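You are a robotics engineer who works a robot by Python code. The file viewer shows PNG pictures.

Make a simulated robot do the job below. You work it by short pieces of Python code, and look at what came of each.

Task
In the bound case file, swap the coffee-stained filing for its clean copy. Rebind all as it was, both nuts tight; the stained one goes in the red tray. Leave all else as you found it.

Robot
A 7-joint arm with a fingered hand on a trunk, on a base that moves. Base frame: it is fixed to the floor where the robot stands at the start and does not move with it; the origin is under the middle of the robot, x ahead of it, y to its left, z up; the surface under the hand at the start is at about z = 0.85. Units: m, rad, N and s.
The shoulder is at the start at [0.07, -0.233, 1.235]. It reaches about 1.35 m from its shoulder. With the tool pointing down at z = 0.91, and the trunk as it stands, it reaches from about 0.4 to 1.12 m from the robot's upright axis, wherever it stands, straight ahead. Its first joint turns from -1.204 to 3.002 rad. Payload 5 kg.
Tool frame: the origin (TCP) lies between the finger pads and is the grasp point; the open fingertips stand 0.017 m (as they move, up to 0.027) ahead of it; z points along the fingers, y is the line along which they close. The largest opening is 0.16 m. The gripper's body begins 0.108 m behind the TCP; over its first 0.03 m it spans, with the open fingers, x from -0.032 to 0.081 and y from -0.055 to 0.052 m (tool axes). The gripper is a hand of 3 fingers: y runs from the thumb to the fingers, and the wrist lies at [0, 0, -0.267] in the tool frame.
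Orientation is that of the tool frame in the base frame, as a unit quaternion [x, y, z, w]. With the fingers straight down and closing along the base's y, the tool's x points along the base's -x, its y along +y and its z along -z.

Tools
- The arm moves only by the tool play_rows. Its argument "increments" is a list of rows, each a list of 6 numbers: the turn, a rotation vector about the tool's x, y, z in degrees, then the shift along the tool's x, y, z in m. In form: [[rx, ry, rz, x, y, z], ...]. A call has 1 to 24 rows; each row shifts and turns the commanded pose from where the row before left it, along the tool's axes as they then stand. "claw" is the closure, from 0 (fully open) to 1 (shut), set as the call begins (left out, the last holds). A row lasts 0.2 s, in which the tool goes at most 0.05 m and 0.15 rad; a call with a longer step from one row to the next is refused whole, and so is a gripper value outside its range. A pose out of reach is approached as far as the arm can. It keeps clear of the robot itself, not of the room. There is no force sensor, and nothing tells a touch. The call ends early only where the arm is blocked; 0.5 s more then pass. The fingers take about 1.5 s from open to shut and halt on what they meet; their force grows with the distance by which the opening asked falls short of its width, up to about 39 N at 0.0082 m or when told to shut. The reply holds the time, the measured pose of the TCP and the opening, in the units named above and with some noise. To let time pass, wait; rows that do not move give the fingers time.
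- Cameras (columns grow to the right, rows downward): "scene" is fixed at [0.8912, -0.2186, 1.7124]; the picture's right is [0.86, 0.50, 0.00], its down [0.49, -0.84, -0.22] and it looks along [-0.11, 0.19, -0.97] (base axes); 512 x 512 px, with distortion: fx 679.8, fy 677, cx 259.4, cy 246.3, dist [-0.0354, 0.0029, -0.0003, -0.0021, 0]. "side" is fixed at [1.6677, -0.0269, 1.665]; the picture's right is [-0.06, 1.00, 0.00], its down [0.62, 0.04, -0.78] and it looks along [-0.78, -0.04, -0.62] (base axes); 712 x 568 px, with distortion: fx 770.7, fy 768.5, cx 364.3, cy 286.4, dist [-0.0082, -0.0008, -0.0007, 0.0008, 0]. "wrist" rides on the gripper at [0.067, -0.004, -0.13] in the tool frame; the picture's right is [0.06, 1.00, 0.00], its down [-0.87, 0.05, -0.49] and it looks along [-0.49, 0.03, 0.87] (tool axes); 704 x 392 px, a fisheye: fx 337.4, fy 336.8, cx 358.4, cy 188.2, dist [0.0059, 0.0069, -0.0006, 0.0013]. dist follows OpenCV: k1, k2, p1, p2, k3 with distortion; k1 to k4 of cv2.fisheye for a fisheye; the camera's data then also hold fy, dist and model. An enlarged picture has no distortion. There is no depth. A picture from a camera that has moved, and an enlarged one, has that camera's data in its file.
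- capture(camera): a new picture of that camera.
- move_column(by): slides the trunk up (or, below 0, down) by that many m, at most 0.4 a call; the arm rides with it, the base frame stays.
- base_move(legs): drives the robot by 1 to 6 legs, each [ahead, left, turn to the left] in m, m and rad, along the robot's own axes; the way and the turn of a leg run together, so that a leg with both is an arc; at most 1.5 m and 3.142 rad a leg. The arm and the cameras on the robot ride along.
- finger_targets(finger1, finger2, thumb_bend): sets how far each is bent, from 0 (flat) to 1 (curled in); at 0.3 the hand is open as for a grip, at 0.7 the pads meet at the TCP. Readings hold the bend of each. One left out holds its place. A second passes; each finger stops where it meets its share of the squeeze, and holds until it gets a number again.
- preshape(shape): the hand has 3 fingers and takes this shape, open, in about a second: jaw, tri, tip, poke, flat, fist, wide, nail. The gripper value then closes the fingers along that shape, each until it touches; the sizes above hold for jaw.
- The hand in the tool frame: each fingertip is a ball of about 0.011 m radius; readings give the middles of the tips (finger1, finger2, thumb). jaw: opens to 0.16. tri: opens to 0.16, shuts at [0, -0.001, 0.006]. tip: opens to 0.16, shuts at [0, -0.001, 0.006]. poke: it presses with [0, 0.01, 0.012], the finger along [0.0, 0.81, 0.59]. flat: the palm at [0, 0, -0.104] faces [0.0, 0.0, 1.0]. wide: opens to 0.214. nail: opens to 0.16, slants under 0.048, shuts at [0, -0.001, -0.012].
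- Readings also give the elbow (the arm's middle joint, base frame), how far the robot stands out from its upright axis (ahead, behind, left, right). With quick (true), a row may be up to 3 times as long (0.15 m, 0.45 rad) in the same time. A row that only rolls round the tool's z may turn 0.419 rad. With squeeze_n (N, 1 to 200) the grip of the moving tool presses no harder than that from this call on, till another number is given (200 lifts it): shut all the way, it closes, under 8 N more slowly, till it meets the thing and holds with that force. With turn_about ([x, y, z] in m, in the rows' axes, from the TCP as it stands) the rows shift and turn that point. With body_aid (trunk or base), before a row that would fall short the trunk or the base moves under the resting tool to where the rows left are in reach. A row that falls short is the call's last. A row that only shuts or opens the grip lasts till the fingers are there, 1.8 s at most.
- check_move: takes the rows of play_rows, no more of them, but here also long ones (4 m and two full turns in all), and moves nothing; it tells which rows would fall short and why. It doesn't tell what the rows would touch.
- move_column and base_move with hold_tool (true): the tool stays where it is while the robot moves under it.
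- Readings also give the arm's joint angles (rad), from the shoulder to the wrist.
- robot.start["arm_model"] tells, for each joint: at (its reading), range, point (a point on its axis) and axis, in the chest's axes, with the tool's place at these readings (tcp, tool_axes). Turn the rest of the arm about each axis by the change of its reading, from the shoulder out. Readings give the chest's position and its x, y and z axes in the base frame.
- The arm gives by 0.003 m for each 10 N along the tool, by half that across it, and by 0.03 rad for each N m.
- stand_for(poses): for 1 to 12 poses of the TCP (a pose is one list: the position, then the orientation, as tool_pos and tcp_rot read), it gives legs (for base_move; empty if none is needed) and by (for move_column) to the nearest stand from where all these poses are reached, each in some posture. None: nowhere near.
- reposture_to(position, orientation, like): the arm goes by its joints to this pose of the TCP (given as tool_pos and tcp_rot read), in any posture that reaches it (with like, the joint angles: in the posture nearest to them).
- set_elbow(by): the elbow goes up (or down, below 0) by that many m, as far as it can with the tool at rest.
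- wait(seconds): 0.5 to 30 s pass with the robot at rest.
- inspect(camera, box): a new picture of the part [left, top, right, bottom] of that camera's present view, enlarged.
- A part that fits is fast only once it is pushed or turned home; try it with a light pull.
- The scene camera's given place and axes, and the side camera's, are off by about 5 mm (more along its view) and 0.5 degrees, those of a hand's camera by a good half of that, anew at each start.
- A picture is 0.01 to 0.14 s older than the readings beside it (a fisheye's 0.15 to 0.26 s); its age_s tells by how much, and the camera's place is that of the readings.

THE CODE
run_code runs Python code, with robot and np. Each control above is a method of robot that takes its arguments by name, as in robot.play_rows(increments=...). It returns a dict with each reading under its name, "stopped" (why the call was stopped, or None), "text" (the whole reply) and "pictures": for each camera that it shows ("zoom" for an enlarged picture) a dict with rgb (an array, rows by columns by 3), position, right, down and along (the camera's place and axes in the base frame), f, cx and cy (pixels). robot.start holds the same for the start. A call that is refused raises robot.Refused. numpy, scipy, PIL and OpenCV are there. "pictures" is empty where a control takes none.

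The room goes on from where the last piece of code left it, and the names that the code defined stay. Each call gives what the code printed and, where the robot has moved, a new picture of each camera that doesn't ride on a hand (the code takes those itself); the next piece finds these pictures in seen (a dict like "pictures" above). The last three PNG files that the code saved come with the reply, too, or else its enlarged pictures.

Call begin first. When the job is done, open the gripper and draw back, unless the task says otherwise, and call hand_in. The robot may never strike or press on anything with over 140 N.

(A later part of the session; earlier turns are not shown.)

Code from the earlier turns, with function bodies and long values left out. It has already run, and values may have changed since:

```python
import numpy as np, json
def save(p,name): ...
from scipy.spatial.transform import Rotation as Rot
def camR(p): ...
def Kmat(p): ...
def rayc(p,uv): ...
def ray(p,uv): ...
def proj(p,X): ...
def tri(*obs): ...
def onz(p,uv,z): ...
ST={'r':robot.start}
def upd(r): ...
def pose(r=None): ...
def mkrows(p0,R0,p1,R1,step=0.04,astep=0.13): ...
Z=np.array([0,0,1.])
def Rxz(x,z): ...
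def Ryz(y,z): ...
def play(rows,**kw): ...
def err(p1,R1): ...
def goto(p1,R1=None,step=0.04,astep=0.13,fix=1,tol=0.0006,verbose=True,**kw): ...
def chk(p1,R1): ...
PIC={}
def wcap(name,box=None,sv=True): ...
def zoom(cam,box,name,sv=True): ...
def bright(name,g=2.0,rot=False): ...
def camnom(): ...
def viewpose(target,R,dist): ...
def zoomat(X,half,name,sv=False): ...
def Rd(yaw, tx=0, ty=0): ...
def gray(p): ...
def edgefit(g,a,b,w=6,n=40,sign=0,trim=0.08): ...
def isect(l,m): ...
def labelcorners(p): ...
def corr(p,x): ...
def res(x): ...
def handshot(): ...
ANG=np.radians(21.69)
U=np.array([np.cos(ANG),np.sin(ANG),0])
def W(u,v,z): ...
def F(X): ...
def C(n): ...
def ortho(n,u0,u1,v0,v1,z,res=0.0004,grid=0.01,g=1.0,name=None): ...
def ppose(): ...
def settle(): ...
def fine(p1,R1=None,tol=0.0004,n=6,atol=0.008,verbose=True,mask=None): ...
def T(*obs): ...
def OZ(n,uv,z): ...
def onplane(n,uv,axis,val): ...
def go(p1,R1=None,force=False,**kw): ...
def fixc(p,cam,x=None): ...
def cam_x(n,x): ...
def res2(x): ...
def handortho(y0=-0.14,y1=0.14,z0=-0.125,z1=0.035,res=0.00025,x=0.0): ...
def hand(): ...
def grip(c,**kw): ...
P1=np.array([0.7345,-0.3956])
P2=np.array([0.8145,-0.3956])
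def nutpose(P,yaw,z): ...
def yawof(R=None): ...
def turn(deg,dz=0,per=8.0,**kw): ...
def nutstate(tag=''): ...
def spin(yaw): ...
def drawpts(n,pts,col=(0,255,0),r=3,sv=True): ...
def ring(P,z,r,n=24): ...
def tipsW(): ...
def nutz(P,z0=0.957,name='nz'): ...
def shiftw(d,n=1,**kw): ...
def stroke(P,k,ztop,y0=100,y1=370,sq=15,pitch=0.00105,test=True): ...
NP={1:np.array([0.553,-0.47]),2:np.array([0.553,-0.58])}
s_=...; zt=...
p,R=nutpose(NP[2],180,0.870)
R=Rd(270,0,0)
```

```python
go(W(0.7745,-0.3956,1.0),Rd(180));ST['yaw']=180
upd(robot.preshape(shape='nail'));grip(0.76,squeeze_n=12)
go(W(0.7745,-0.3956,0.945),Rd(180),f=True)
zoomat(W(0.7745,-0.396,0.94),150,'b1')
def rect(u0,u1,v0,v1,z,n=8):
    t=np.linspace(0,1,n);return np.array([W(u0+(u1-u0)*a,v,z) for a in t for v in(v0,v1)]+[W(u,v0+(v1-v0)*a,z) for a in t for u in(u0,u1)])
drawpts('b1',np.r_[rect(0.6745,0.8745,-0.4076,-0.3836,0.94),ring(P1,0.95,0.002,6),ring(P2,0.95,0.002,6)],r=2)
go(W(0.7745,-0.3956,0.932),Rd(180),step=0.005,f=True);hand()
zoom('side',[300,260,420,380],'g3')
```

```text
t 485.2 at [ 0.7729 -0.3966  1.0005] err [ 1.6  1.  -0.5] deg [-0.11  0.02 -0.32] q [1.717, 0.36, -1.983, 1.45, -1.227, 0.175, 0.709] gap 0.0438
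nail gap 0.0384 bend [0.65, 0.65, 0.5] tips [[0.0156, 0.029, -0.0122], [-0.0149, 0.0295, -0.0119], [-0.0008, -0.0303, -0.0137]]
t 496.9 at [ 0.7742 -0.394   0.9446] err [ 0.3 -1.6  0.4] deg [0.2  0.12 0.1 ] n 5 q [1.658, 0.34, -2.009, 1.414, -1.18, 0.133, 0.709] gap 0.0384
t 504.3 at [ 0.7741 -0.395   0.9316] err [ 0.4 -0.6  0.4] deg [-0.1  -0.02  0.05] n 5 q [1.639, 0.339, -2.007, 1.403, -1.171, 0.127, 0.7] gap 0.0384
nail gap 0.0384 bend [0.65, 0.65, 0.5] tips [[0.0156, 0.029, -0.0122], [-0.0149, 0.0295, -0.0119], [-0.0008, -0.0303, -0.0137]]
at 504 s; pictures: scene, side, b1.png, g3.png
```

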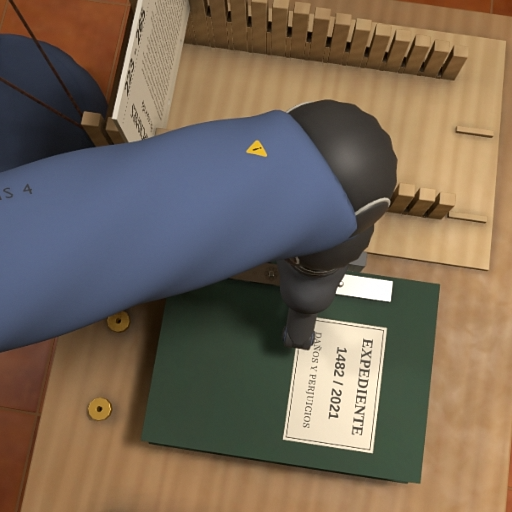

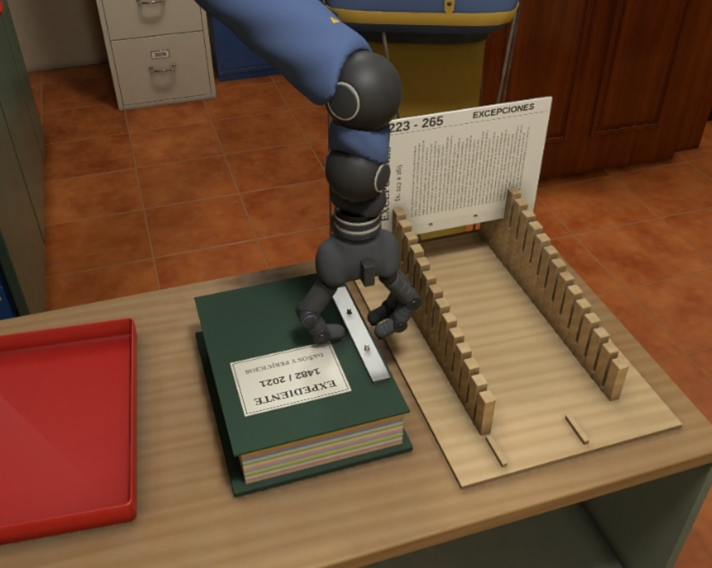

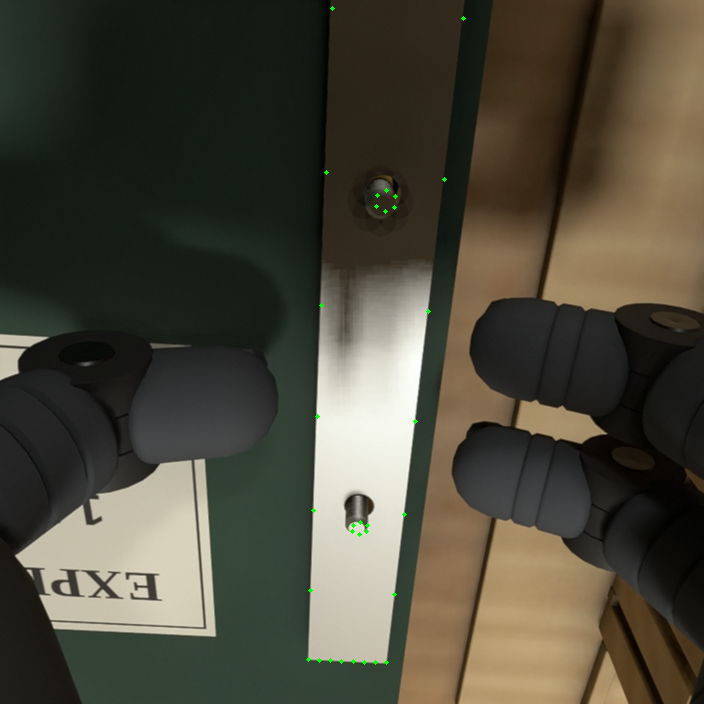

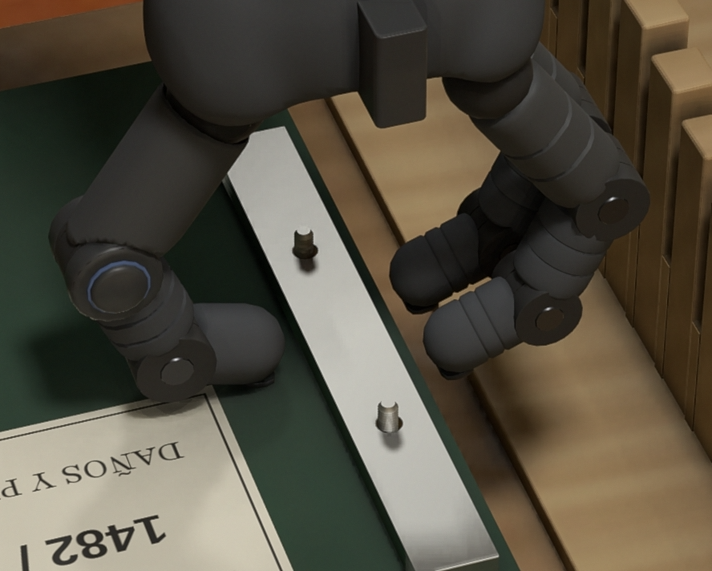

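```python
grip(1.0,squeeze_n=12);print(F(pose()[0]))
zoom('side',[300,260,420,380],'g2')
shiftw([0,0,0.006],3);hand();print(F(pose()[0]))
zoom('side',[300,260,420,400],'g3')
```

```text
nail gap 0.0176 bend [0.72, 0.71, 0.55] tips [[0.0149, 0.0179, -0.0116], [-0.0155, 0.0183, -0.0117], [0.0002, -0.0216, -0.0138]]
[ 0.7743 -0.3937  0.9328]
nail gap 0.014 bend [0.72, 0.72, 0.56] tips [[0.0147, 0.0174, -0.0109], [-0.0146, 0.0177, -0.0115], [-0.0004, -0.0216, -0.0114]]
[ 0.7746 -0.3941  0.937 ]
at 508 s; pictures: scene, side, g2.png, g3.png
```

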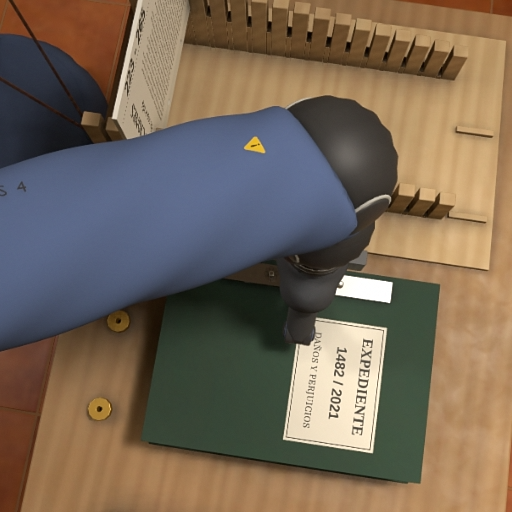

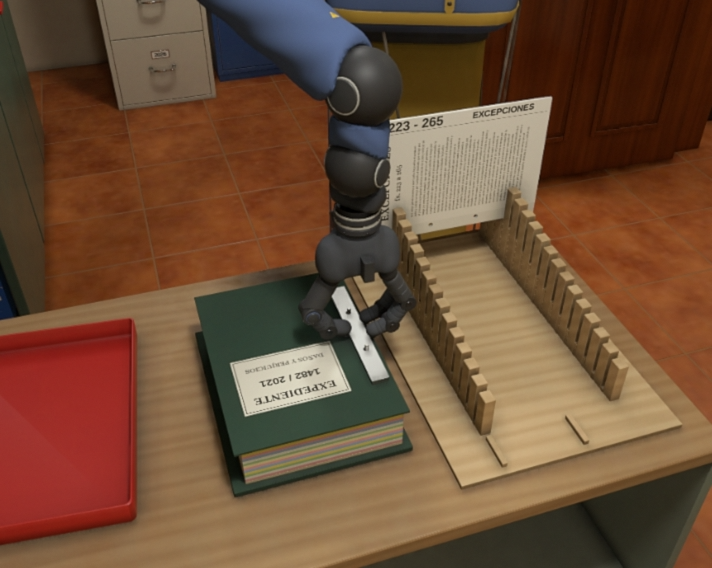

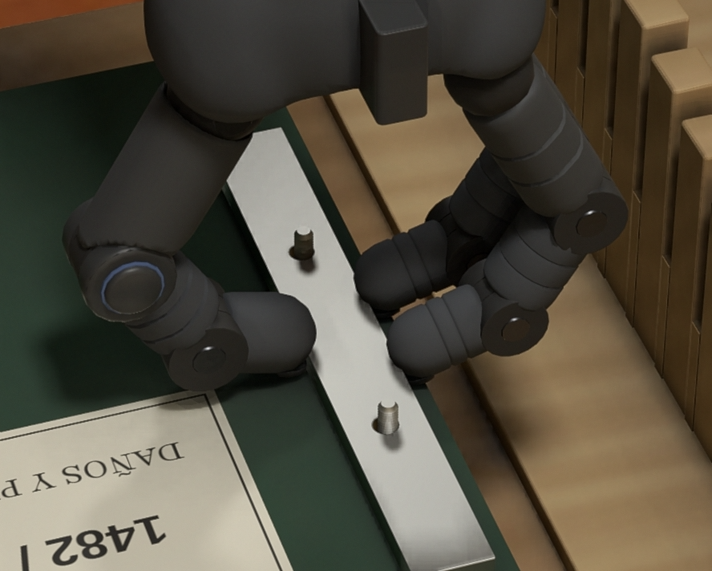

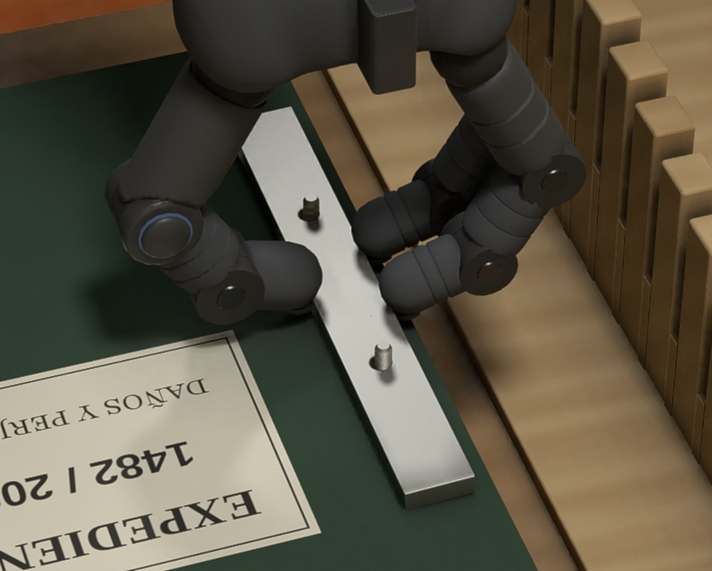

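```python
shiftw([0,0,0.003],2);hand();print(F(pose()[0]))
zoom('side',[300,260,420,380],'g2')
zoomat(W(0.7745,-0.396,0.94),110,'b1',True)
```

```text
nail gap 0.014 bend [0.72, 0.72, 0.56] tips [[0.0147, 0.0174, -0.0109], [-0.0146, 0.0177, -0.0115], [-0.0004, -0.0216, -0.0114]]
[ 0.7749 -0.3943  0.9395]
at 509 s; pictures: scene, side, g2.png, b1.png
```

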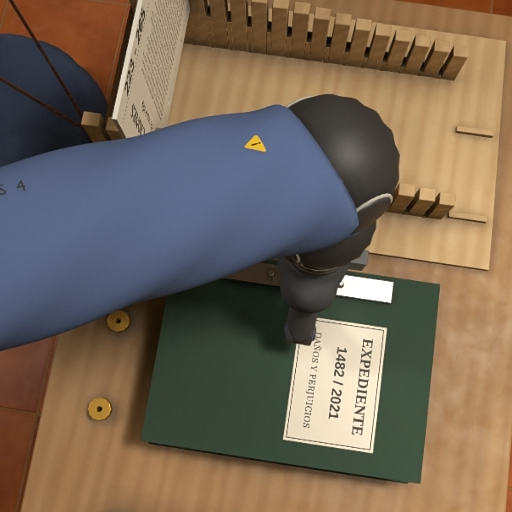

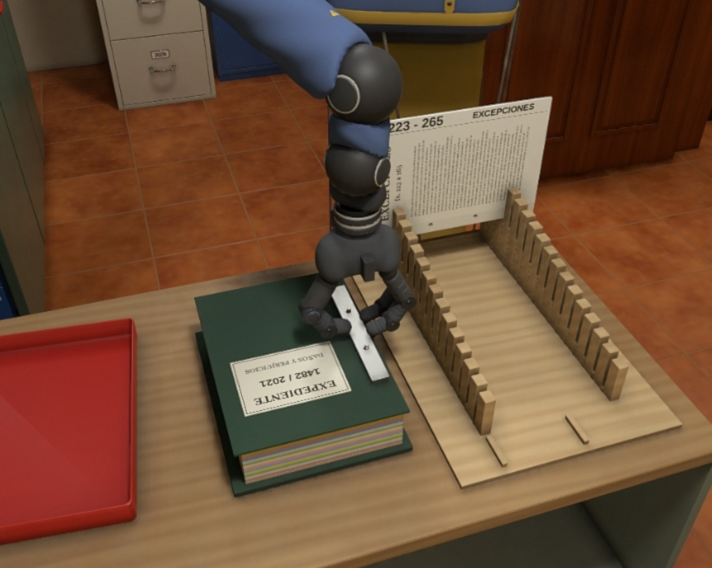

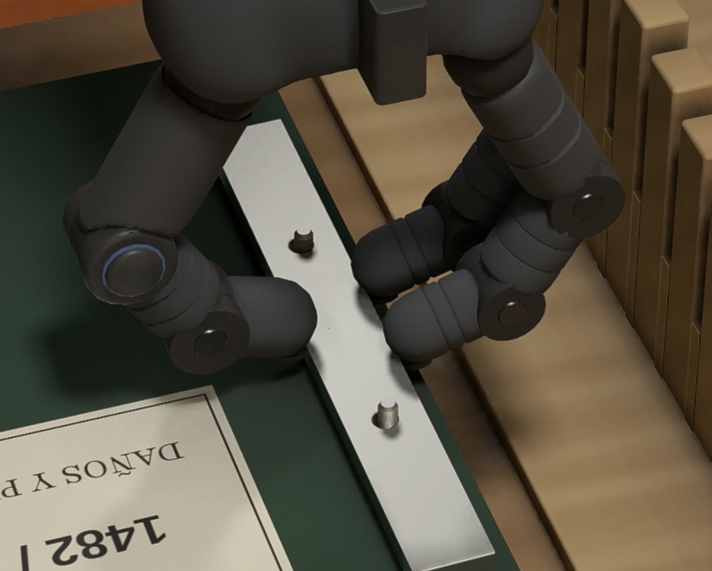

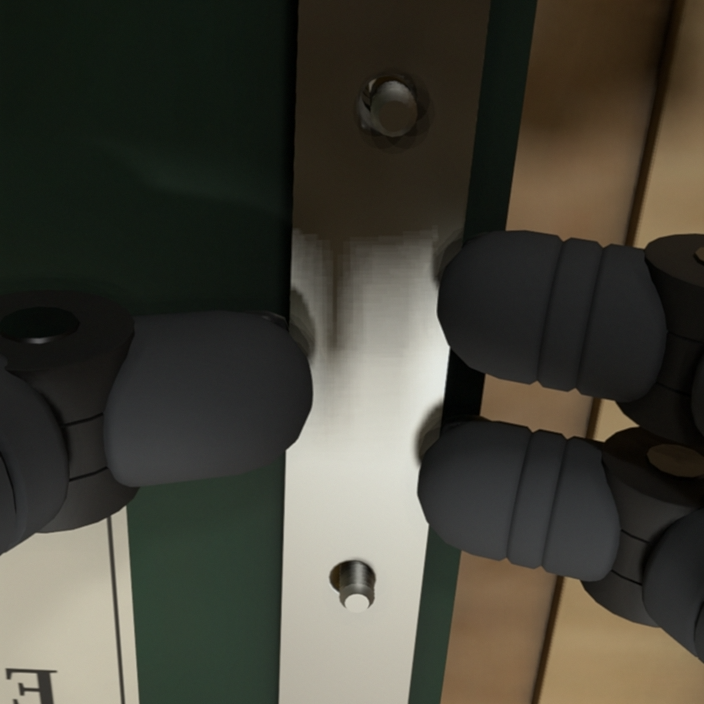

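```python
shiftw([0,0.0007,0.008],4);hand();print(F(pose()[0]))
zoom('side',[300,250,420,390],'g2')
shiftw([0,0,0.012],4);hand();print(F(pose()[0]))
upd(robot.wait(seconds=2));hand()
zoom('side',[300,250,420,390],'g3')
```

```text
nail gap 0.014 bend [0.72, 0.72, 0.56] tips [[0.0147, 0.0174, -0.0109], [-0.0146, 0.0177, -0.0115], [-0.0004, -0.0216, -0.0114]]
[ 0.7739 -0.3948  0.9486]
nail gap 0.0139 bend [0.72, 0.72, 0.56] tips [[0.0147, 0.0174, -0.0109], [-0.0146, 0.0177, -0.0115], [0.0005, -0.0228, -0.013]]
[ 0.7749 -0.3933  0.9602]
nail gap 0.0125 bend [0.72, 0.72, 0.56] tips [[0.015, 0.0162, -0.012], [-0.0151, 0.0166, -0.0115], [0.0004, -0.0228, -0.0116]]
at 514 s; pictures: scene, side, g2.png, g3.png
```

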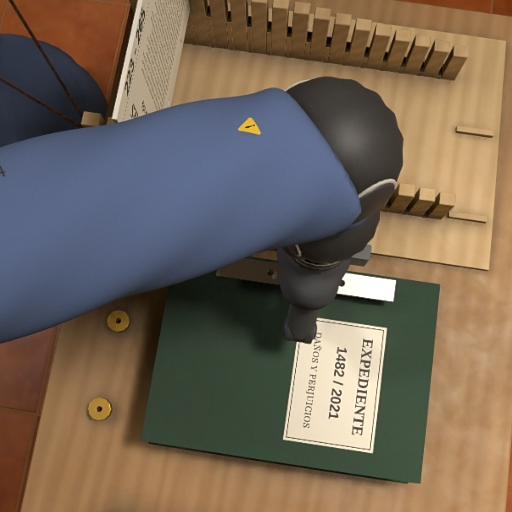

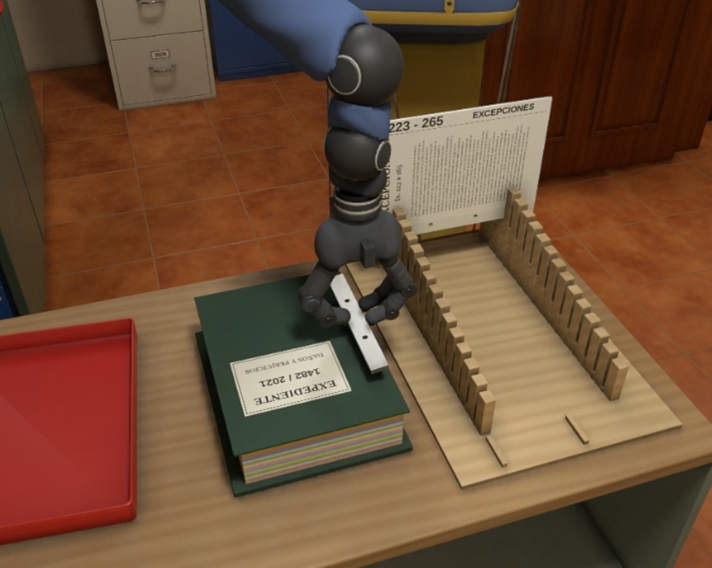

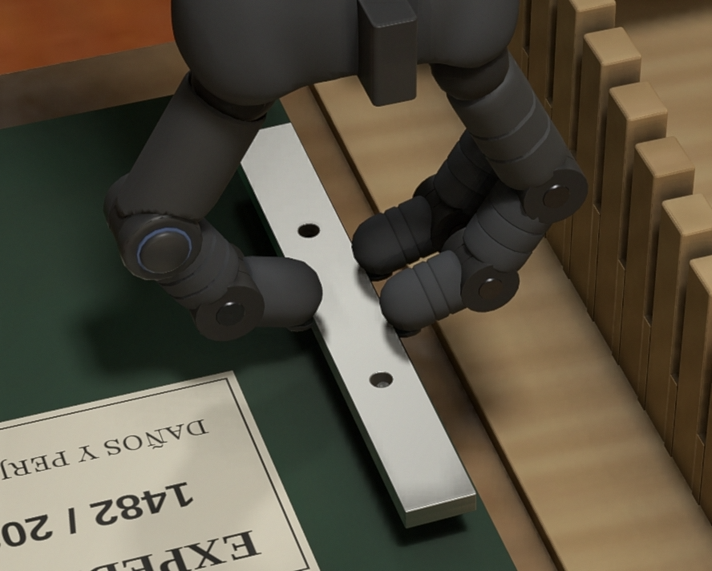

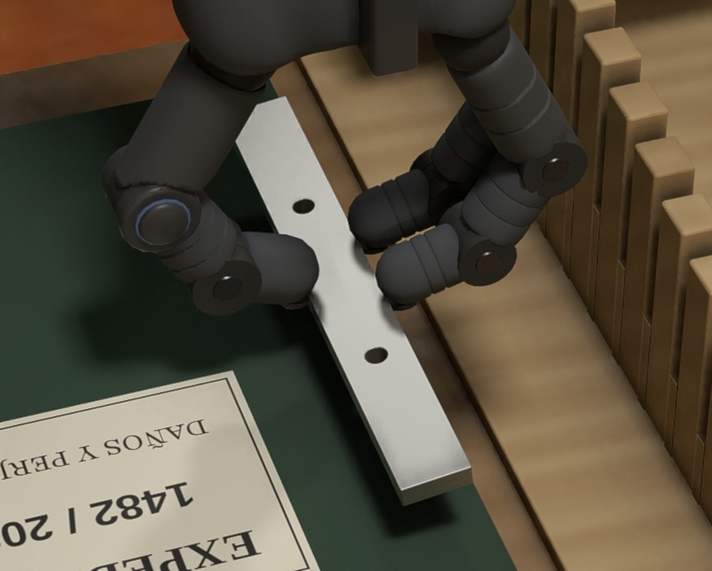

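```python
shiftw([0,-0.04,0],3);hand()
shiftw([0,0,-0.015],3);hand();print(F(pose()[0]))
for i in range(3):upd(robot.wait(seconds=2));hand()
p,R=ppose();c=proj(C('D0'),p)[0]
zoom('side',[c[0]-50,c[1]-30,c[0]+50,c[1]+70],'g3')
zoomat(p,110,'b1',True)
```

```text
nail gap 0.0124 bend [0.72, 0.72, 0.56] tips [[0.015, 0.0162, -0.012], [-0.0151, 0.0166, -0.0115], [0.0005, -0.0219, -0.0102]]
nail gap 0.0124 bend [0.72, 0.72, 0.56] tips [[0.0154, 0.0166, -0.0109], [-0.0152, 0.0176, -0.0106], [0.0007, -0.0228, -0.0125]]
[ 0.7752 -0.4336  0.9457]
nail gap 0.0124 bend [0.72, 0.72, 0.56] tips [[0.0154, 0.0166, -0.0109], [-0.0152, 0.0176, -0.0106], [0.0007, -0.0228, -0.0125]]
nail gap 0.0124 bend [0.72, 0.72, 0.56] tips [[0.0154, 0.0166, -0.0109], [-0.0152, 0.0176, -0.0106], [0.0007, -0.0228, -0.0125]]
nail gap 0.0124 bend [0.72, 0.72, 0.56] tips [[0.0154, 0.0166, -0.0109], [-0.0152, 0.0176, -0.0106], [0.0007, -0.0228, -0.0125]]
at 523 s; pictures: scene, side, g3.png, b1.png
```

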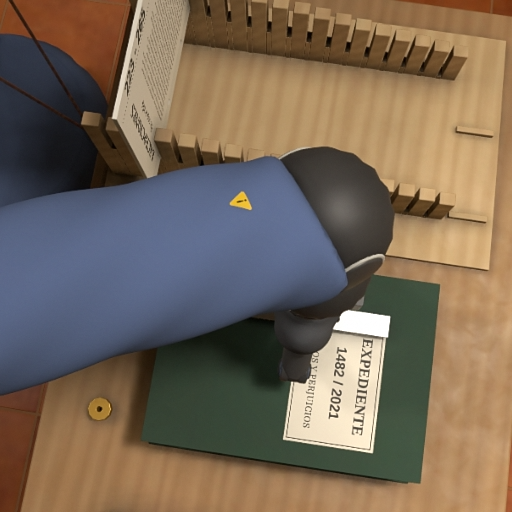

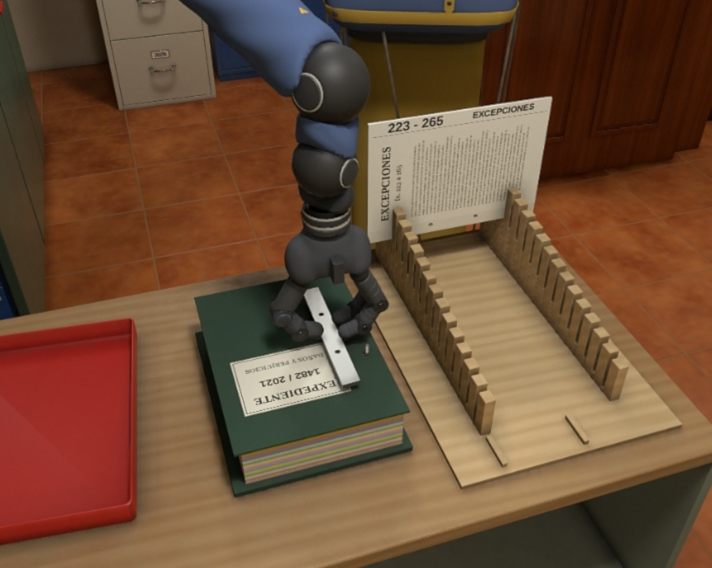

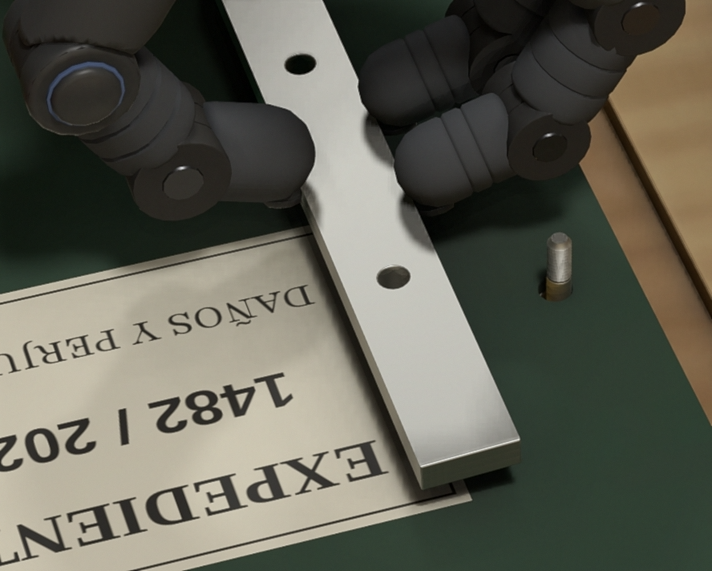

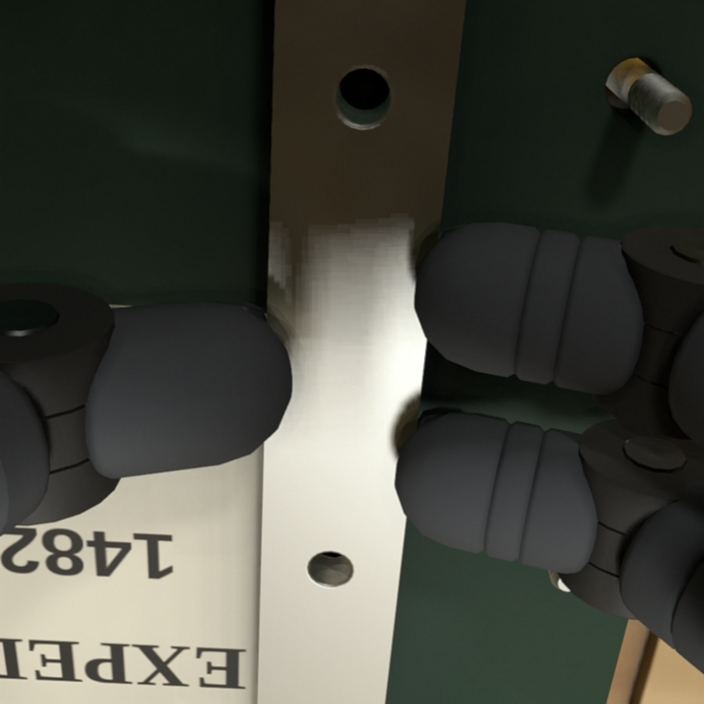

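```python
go(W(0.80,-0.44,0.97),Rd(180),step=0.012)
go(W(0.86,-0.44,0.97),Rd(270),step=0.015,astep=0.08);ST['yaw']=270;hand()
go(W(0.977,-0.40,0.97),Rd(270),step=0.02)
go(W(0.977,-0.21,0.97),Rd(270),step=0.02);hand()
go(W(0.977,-0.21,0.885),Rd(270),step=0.015);hand()
zoom('side',[450,370,650,500],'g3')
```

```text
t 524.9 at [ 0.7991 -0.442   0.9711] err [ 0.9  2.  -1.1] deg [-0.11  0.02  0.13] q [1.693, 0.347, -2.026, 1.321, -1.194, 0.208, 0.613] gap 0.0124
t 530.0 at [ 0.8604 -0.4379  0.9685] err [-0.4 -2.1  1.5] deg [0.13 0.22 0.09] q [1.707, 0.204, -2.169, 1.117, -1.1, 0.353, -0.99] gap 0.0124
nail gap 0.0124 bend [0.72, 0.72, 0.56] tips [[0.0154, 0.0166, -0.0109], [-0.0152, 0.0176, -0.0106], [0.0007, -0.0228, -0.0125]]
t 532.5 at [ 0.9793 -0.4001  0.9685] err [-2.3  0.1  1.5] deg [ 0.13 -0.19 -0.07] q [1.559, -0.188, -2.477, 0.368, -1.129, 0.812, -1.196] gap 0.0125
t 536.1 at [ 0.9748 -0.2091  0.9708] err [ 2.2 -0.9 -0.8] deg [-0.19 -0.13 -0.07] q [1.592, -0.286, -2.227, 0.518, -1.218, 0.574, -1.049] gap 0.0125
nail gap 0.0125 bend [0.72, 0.72, 0.56] tips [[0.0154, 0.0166, -0.0109], [-0.0152, 0.0176, -0.0106], [0.0007, -0.0228, -0.0125]]
t 538.3 at [ 0.9785 -0.2108  0.8856] err [-1.5  0.8 -0.6] deg [ 0.28  0.19 -0.07] q [1.473, -0.356, -2.44, 0.374, -1.079, 0.705, -0.993] gap 0.0125
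nail gap 0.0125 bend [0.72, 0.72, 0.56] tips [[0.0154, 0.0166, -0.0109], [-0.0152, 0.0176, -0.0106], [0.0007, -0.0228, -0.0125]]
at 538 s; pictures: scene, side, g3.png
```

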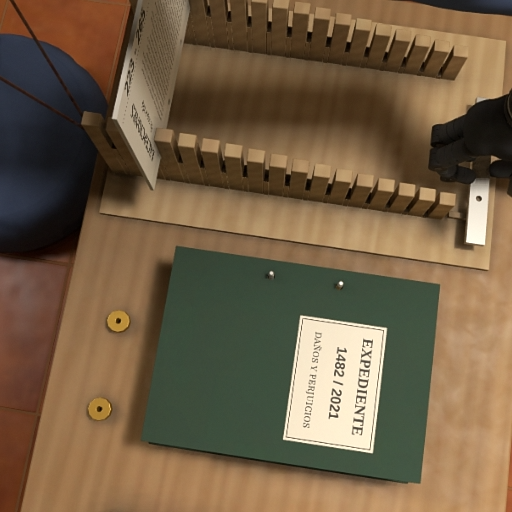

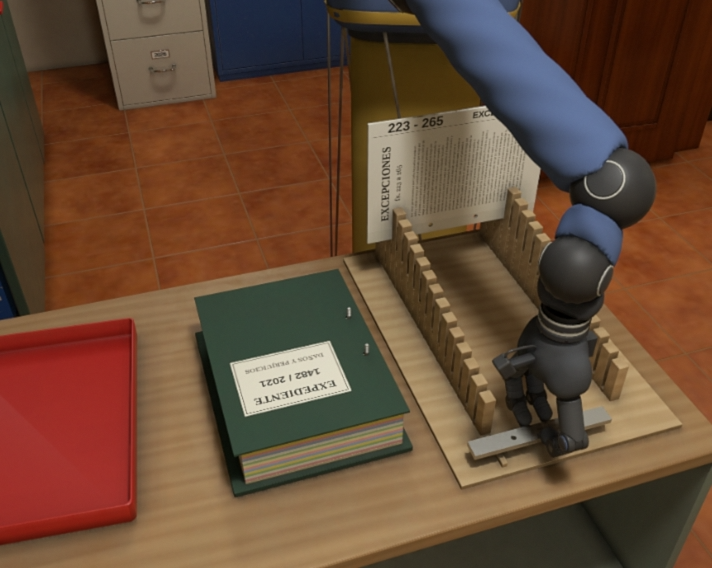

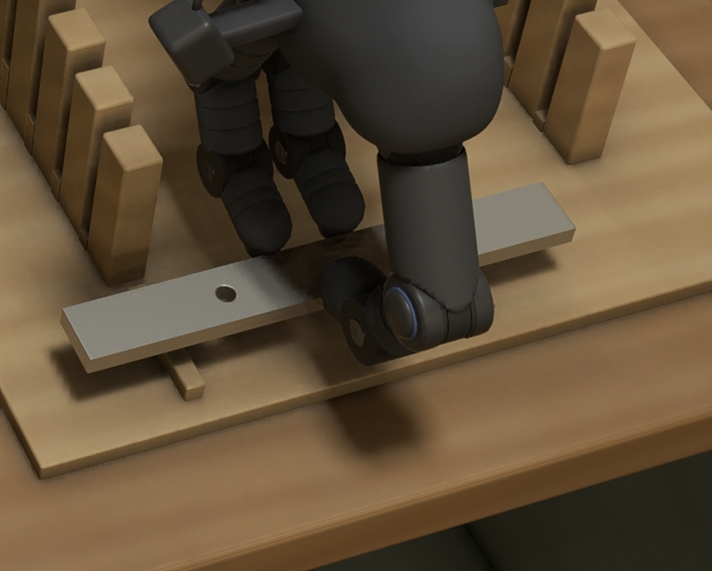

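```python
go(W(0.977,-0.21,0.8695),Rd(270),step=0.004);hand()
zoom('side',[450,390,650,490],'g2')
grip(0.74);shiftw([0,0,0.04],4)
go(W(0.97,-0.21,1.0),Rd(270));go(W(0.86,-0.46,1.08),Rd(270));print(ST['r']['elbow'])
zoom('side',[450,390,650,490],'g3')
```

```text
t 540.2 at [ 0.976  -0.211   0.8708] err [ 1.   1.  -1.3] deg [-0.41 -0.    0.34] q [1.466, -0.356, -2.492, 0.389, -1.018, 0.742, -0.929] gap 0.0133
nail gap 0.0133 bend [0.72, 0.72, 0.56] tips [[0.0154, 0.0166, -0.0109], [-0.0152, 0.0176, -0.0106], [0.0, -0.0208, -0.0125]]
nail gap 0.0411 bend [0.64, 0.64, 0.5] tips [[0.0148, 0.0312, -0.0119], [-0.0153, 0.0301, -0.0115], [-0.0003, -0.0331, -0.0135]]
t 546.0 at [ 0.9705 -0.2097  1.002 ] err [-0.5 -0.3 -2. ] deg [-0.19 -0.13 -0.23] q [1.681, -0.26, -2.306, 0.654, -1.134, 0.654, -0.93] gap 0.0411
t 549.2 at [ 0.8625 -0.4628  1.0778] err [-2.5  2.8  2.2] deg [-0.03  0.25  0.09] q [1.864, 0.229, -2.196, 1.155, -1.159, 0.471, -1.007] gap 0.0411
[0.6064, -0.3286, 1.5677]
at 549 s; pictures: scene, side, g2.png, g3.png
```

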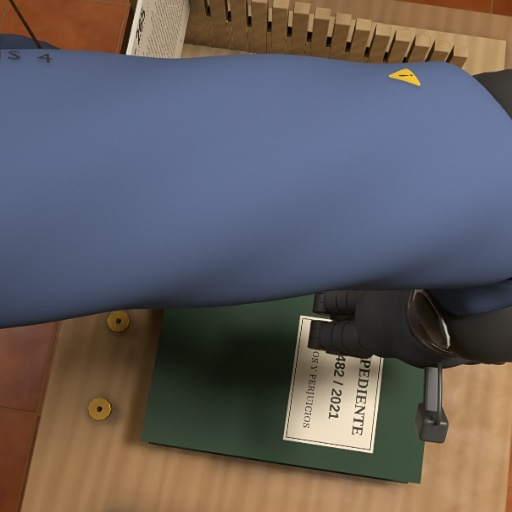

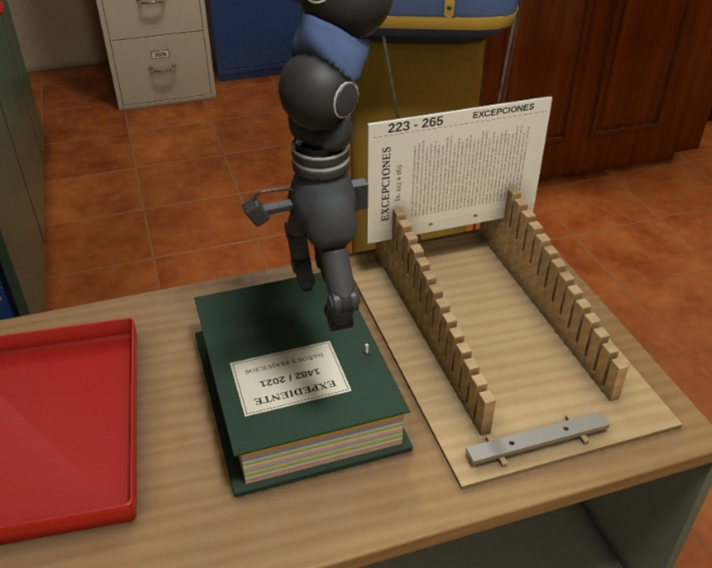

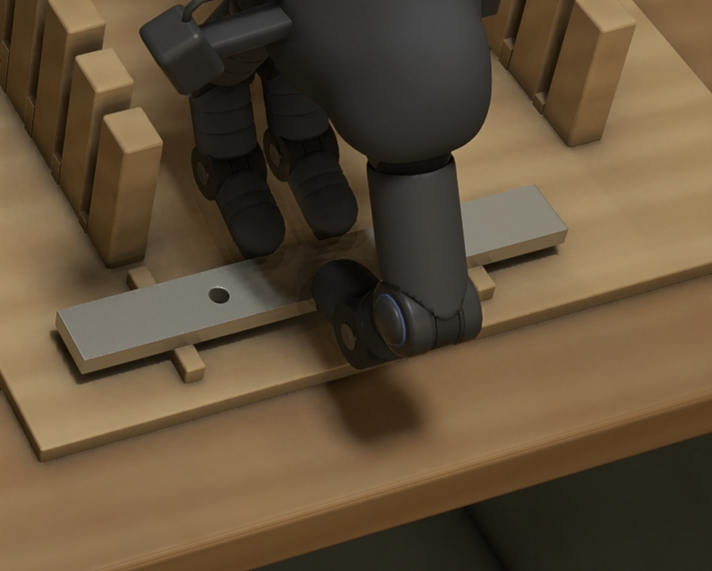

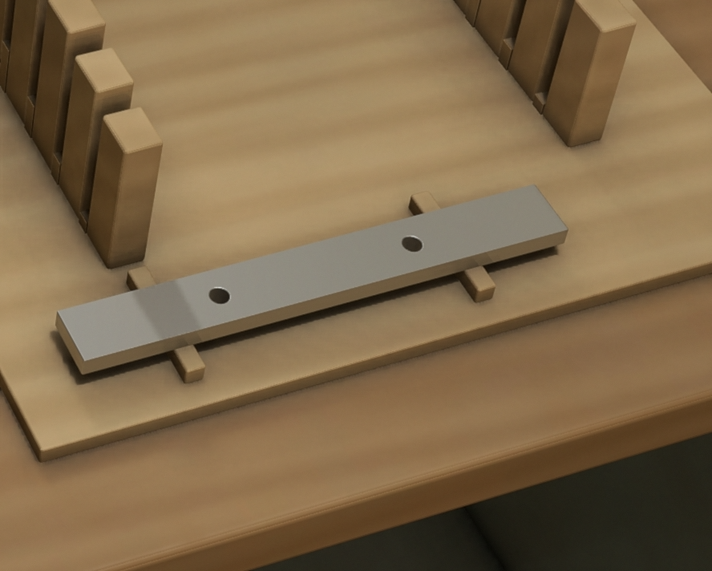

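```python
def P7(p,R): return [float(x) for x in list(p)+list(Rot.from_matrix(R).as_quat())]
RH1=Ryz(-Z,-U);RH2=Ryz(Z,-U)
for nm,R in[('fingers down',RH1),('thumb down',RH2)]:
    for u,z in[(0.575,1.047),(0.575,1.13),(0.70,1.02)]:
        print(nm,u,z,chk(W(u,-0.169,z),R).split('\n')[0])
TR=W(0.74,-0.84,0.88)
for yaw in (264.5,84.5):print(yaw,chk(TR,Rd(yaw)).split('\n')[0])
ps=[P7(W(0.575,-0.169,1.047),RH2),P7(W(0.575,-0.169,1.13),RH2),P7(W(0.70,-0.169,1.02),RH2),P7(TR,Rd(264.5)),P7(W(0.7745,-0.49,0.9),Rd(180))]
r=robot.stand_for(poses=ps);print(r['text'])
```

```text
fingers down 0.575 1.047 would fall short: row 1 (row 1: joint 3, 5 at its end (1 is at the shoulder); short by 0.267 m and 2.042 rad; no clear posture reaches the last pose from here; it does with the base 0.1 m ahead and 0.0 to the left; it does with the tool turned by [0.0, 0.0, -0.262] rad about the base axes; with body_aid the robot looks for a place from which the rows are in reach)
fingers down 0.575 1.13 would fall short: row 1 (row 1: joint 3, 5 at its end (1 is at the shoulder); short by 0.268 m and 2.042 rad; no clear posture reaches the last pose from here; it does with the base 0.1 m ahead and 0.0 to the left; it does with the tool turned by [0.07, -0.175, -0.192] rad about the base axes; with body_aid the robot looks for a place from which the rows are in reach)
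fingers down 0.7 1.02 would fall short: row 1 (row 1: joint 3, 5 at its end (1 is at the shoulder); short by 0.231 m and 2.147 rad; no clear posture reaches the last pose from here; it does with the base 0.2 m ahead and 0.0 to the left and the trunk moved by -0.15; it does with the tool turned by [0.14, -0.349, -0.367] rad about the base axes; with body_aid the robot looks for a place from which the rows are in reach)
thumb down 0.575 1.047 would fall short: row 1 (row 1: joint 3, 5 at its end (1 is at the shoulder); short by 0.282 m and 1.082 rad; no clear posture reaches the last pose from here; it does with the base 0.1 m ahead and 0.0 to the left; it does with the tool turned by [0.0, 0.0, -0.262] rad about the base axes; with body_aid the robot looks for a place from which the rows are in reach)
thumb down 0.575 1.13 would fall short: row 1 (row 1: joint 3, 5 at its end (1 is at the shoulder); short by 0.287 m and 1.1 rad; no clear posture reaches the last pose from here; it does with the base 0.1 m ahead and 0.0 to the left; it does with the tool turned by [0.105, -0.244, 0.0] rad about the base axes; with body_aid the robot looks for a place from which the rows are in reach)
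thumb down 0.7 1.02 would fall short: row 1 (row 1: joint 3, 5 at its end (1 is at the shoulder); short by 0.255 m and 1.187 rad; no clear posture reaches the last pose from here; it does with the base 0.2 m ahead and 0.0 to the left and the trunk moved by -0.15; it does with the tool turned by [0.14, -0.349, -0.367] rad about the base axes; with body_aid the robot looks for a place from which the rows are in reach)
264.5 every row is in reach
84.5 would fall short: row 1 (row 1: joint 3, 7 at its end (1 is at the shoulder); short by 0.168 m and 1.152 rad; another posture of the arm reaches the last pose; with body_aid the robot looks for a place from which the rows are in reach)
legs: [[0.15, 0.0, 0.0], [0.0, 0.0, 0.262]]
by: -0.1
at 549 s; pictures: scene, side
```

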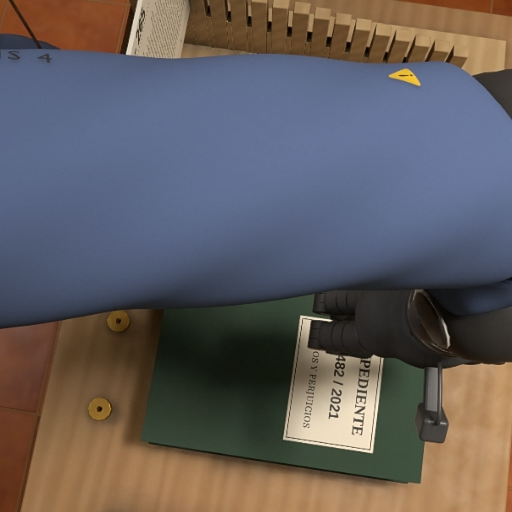

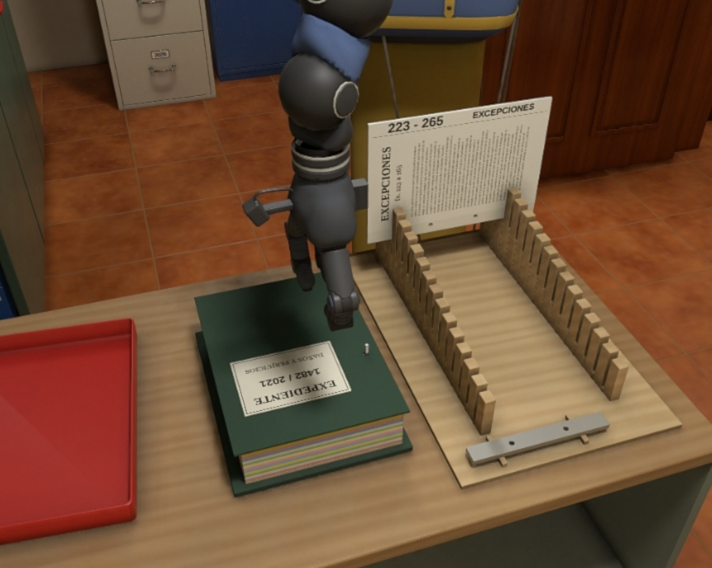

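```python
AM=robot.start['arm_model'];Q0=np.array(AM['at']);QR=np.array(AM['range']);AP=np.array(AM['point']);AX=np.array(AM['axis']);AX/=np.linalg.norm(AX,axis=1)[:,None]
T0p=np.array(AM['tcp']);T0R=np.array(AM['tool_axes']).T
def rodr(a,t):
    K=np.array([[0,-a[2],a[1]],[a[2],0,-a[0]],[-a[1],a[0],0]]);return np.eye(3)+np.sin(t)*K+(1-np.cos(t))*K@K
def fk(q):
    R=np.eye(3);t=np.zeros(3);pts=[];axs=[]
    for i in range(7):
        pts.append(R@AP[i]+t);axs.append(R@AX[i]);Ri=rodr(AX[i],q[i]-Q0[i]);t=t+R@(AP[i]-Ri@AP[i]);R=R@Ri
    return R@T0p+t,R@T0R,np.array(pts),np.array(axs)
def chest(r=None):
    r=r or ST['r'];return np.array(r['chest position']),np.array(r['chest axes']).T
cp,cR=chest();p,R,pts,_=fk(np.array(ST['r']['joint angles']));print(cp+cR@p-pose()[0],cp+cR@pts[3],ST['r']['elbow'])
def ik(pt,Rt,q,it=60,mid=0.0):
    q=q.copy();qm=QR.mean(1);qh=(QR[:,1]-QR[:,0])/2
    for k in range(it):
        p,R,pts,ax=fk(q);e=np.r_[pt-p,0.3*Rot.from_matrix(Rt@R.T).as_rotvec()]
        J=np.r_[np.cross(ax,p-pts).T,0.3*ax.T];Jp=J.T@np.linalg.inv(J@J.T+1e-4*np.eye(6));dq=Jp@e
        if mid:
            m=np.minimum(q-QR[:,0],QR[:,1]-q);g=np.sign(qm-q)*np.exp(-m/0.15);dq+=(np.eye(7)-Jp@J)@g*mid*(k<it-8)
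        dq*=min(1,0.3/np.abs(dq).max());q=np.clip(q+dq,QR[:,0],QR[:,1])
        if not mid and np.linalg.norm(e)<1e-4:break
    return q,np.linalg.norm(e)
def standT(u,v,h,zc):
    a=ANG+np.radians(h);R=Rot.from_euler('z',a).as_matrix();return W(u,v,zc),R
def solve(st,p,R,q):
    cp,cR=st;q,e=ik(cR.T@(p-cp),cR.T@R,q,mid=0.3);m=np.minimum(q-QR[:,0],QR[:,1]-q).min();pts=fk(q)[2]
    return q,e,m,F((cR@pts.T).T+cp)
qs=np.array([1.7,0.3,-1.5,1.3,-1.0,1.6,0.0]);out=[]
for u in(0.10,0.16):
  for v in(0.0,-0.15,-0.3,-0.45):
    for h in(-20,0,25,50):
      for zc in(1.25,1.4):
        st=standT(u,v,h,zc);row=[]
        for p,R,q in[(W(0.575,-0.169,1.047),RH2,qs),(W(0.70,-0.169,1.10),RH2,qs),(W(0.7745,-0.49,0.9),Rd(180),Q0),(TR,Rd(264.5),Q0)]:
            q,e,m,P=solve(st,p,R,q);row.append(m if e<2e-3 else -e)
        out.append((min(row),u,v,h,zc,np.round(row,2)))
out.sort(key=lambda x:-x[0])
for o in out[:25]:print(o)
```

```text
[-0.0045  0.0009  0.0075] [ 0.6087 -0.3315  1.5661] [0.6064, -0.3286, 1.5677]
(np.float64(0.28306320354788705), 0.16, -0.45, 25, 1.4, array([0.6 , 0.31, 0.29, 0.28]))
(np.float64(0.205616853474603), 0.1, -0.45, 25, 1.4, array([0.46, 0.21, 0.33, 0.25]))
(np.float64(0.19609072387576165), 0.1, -0.45, 50, 1.4, array([0.55, 0.23, 0.2 , 0.36]))
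(np.float64(0.17867095668059818), 0.1, -0.3, 25, 1.4, array([0.34, 0.18, 0.27, 0.34]))
(np.float64(0.1711928556090898), 0.1, -0.45, 25, 1.25, array([0.47, 0.2 , 0.26, 0.17]))
(np.float64(0.17048997869728444), 0.16, -0.45, 25, 1.25, array([0.6 , 0.31, 0.18, 0.17]))
(np.float64(0.16376746971715495), 0.16, -0.3, 25, 1.4, array([0.52, 0.16, 0.24, 0.39]))
(np.float64(0.15560335069818843), 0.16, -0.3, 0, 1.4, array([0.31, 0.16, 0.38, 0.29]))
(np.float64(0.14669831250068155), 0.16, -0.45, 0, 1.25, array([0.36, 0.15, 0.41, 0.22]))
(np.float64(0.13376122897002407), 0.16, -0.45, 0, 1.4, array([0.26, 0.13, 0.42, 0.33]))
(np.float64(0.1329240582854001), 0.16, -0.3, 50, 1.4, array([0.42, 0.13, 0.14, 0.26]))
(np.float64(0.12832068134496044), 0.16, -0.45, 50, 1.4, array([0.54, 0.47, 0.13, 0.26]))
(np.float64(0.11640007968258814), 0.1, -0.3, 50, 1.25, array([0.38, 0.19, 0.14, 0.12]))
(np.float64(0.11334587790523565), 0.1, -0.3, 25, 1.25, array([0.44, 0.18, 0.11, 0.4 ]))
(np.float64(0.11062591032903213), 0.16, -0.3, 0, 1.25, array([0.38, 0.13, 0.34, 0.11]))
(np.float64(0.09126913271980097), 0.16, -0.3, 25, 1.25, array([0.54, 0.27, 0.09, 0.35]))
(np.float64(0.06915559035011043), 0.16, -0.15, 0, 1.4, array([0.07, 0.09, 0.33, 0.28]))
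(np.float64(0.051601683156357936), 0.1, -0.15, 25, 1.4, array([0.06, 0.05, 0.2 , 0.4 ]))
(np.float64(0.027692891683395615), 0.16, -0.15, 0, 1.25, array([0.23, 0.07, 0.26, 0.03]))
(np.float64(0.027319841229146435), 0.1, -0.3, 0, 1.4, array([0.21, 0.03, 0.38, 0.32]))
(np.float64(0.020996024768102917), 0.1, -0.3, 0, 1.25, array([0.25, 0.02, 0.35, 0.16]))
(np.float64(0.01905287821443835), 0.1, -0.45, 0, 1.25, array([0.26, 0.02, 0.42, 0.24]))
(np.float64(0.01638443351519525), 0.16, -0.3, 50, 1.25, array([0.33, 0.07, 0.02, 0.07]))
(np.float64(0.0008335145591800153), 0.16, -0.15, 25, 1.25, array([0.38, 0.14, 0.  , 0.44]))
(np.float64(-0.0045597407361972495), 0.1, -0.45, 0, 1.4, array([ 0.26, -0.  ,  0.42,  0.34]))
at 549 s; pictures: none, as the robot has not moved
```

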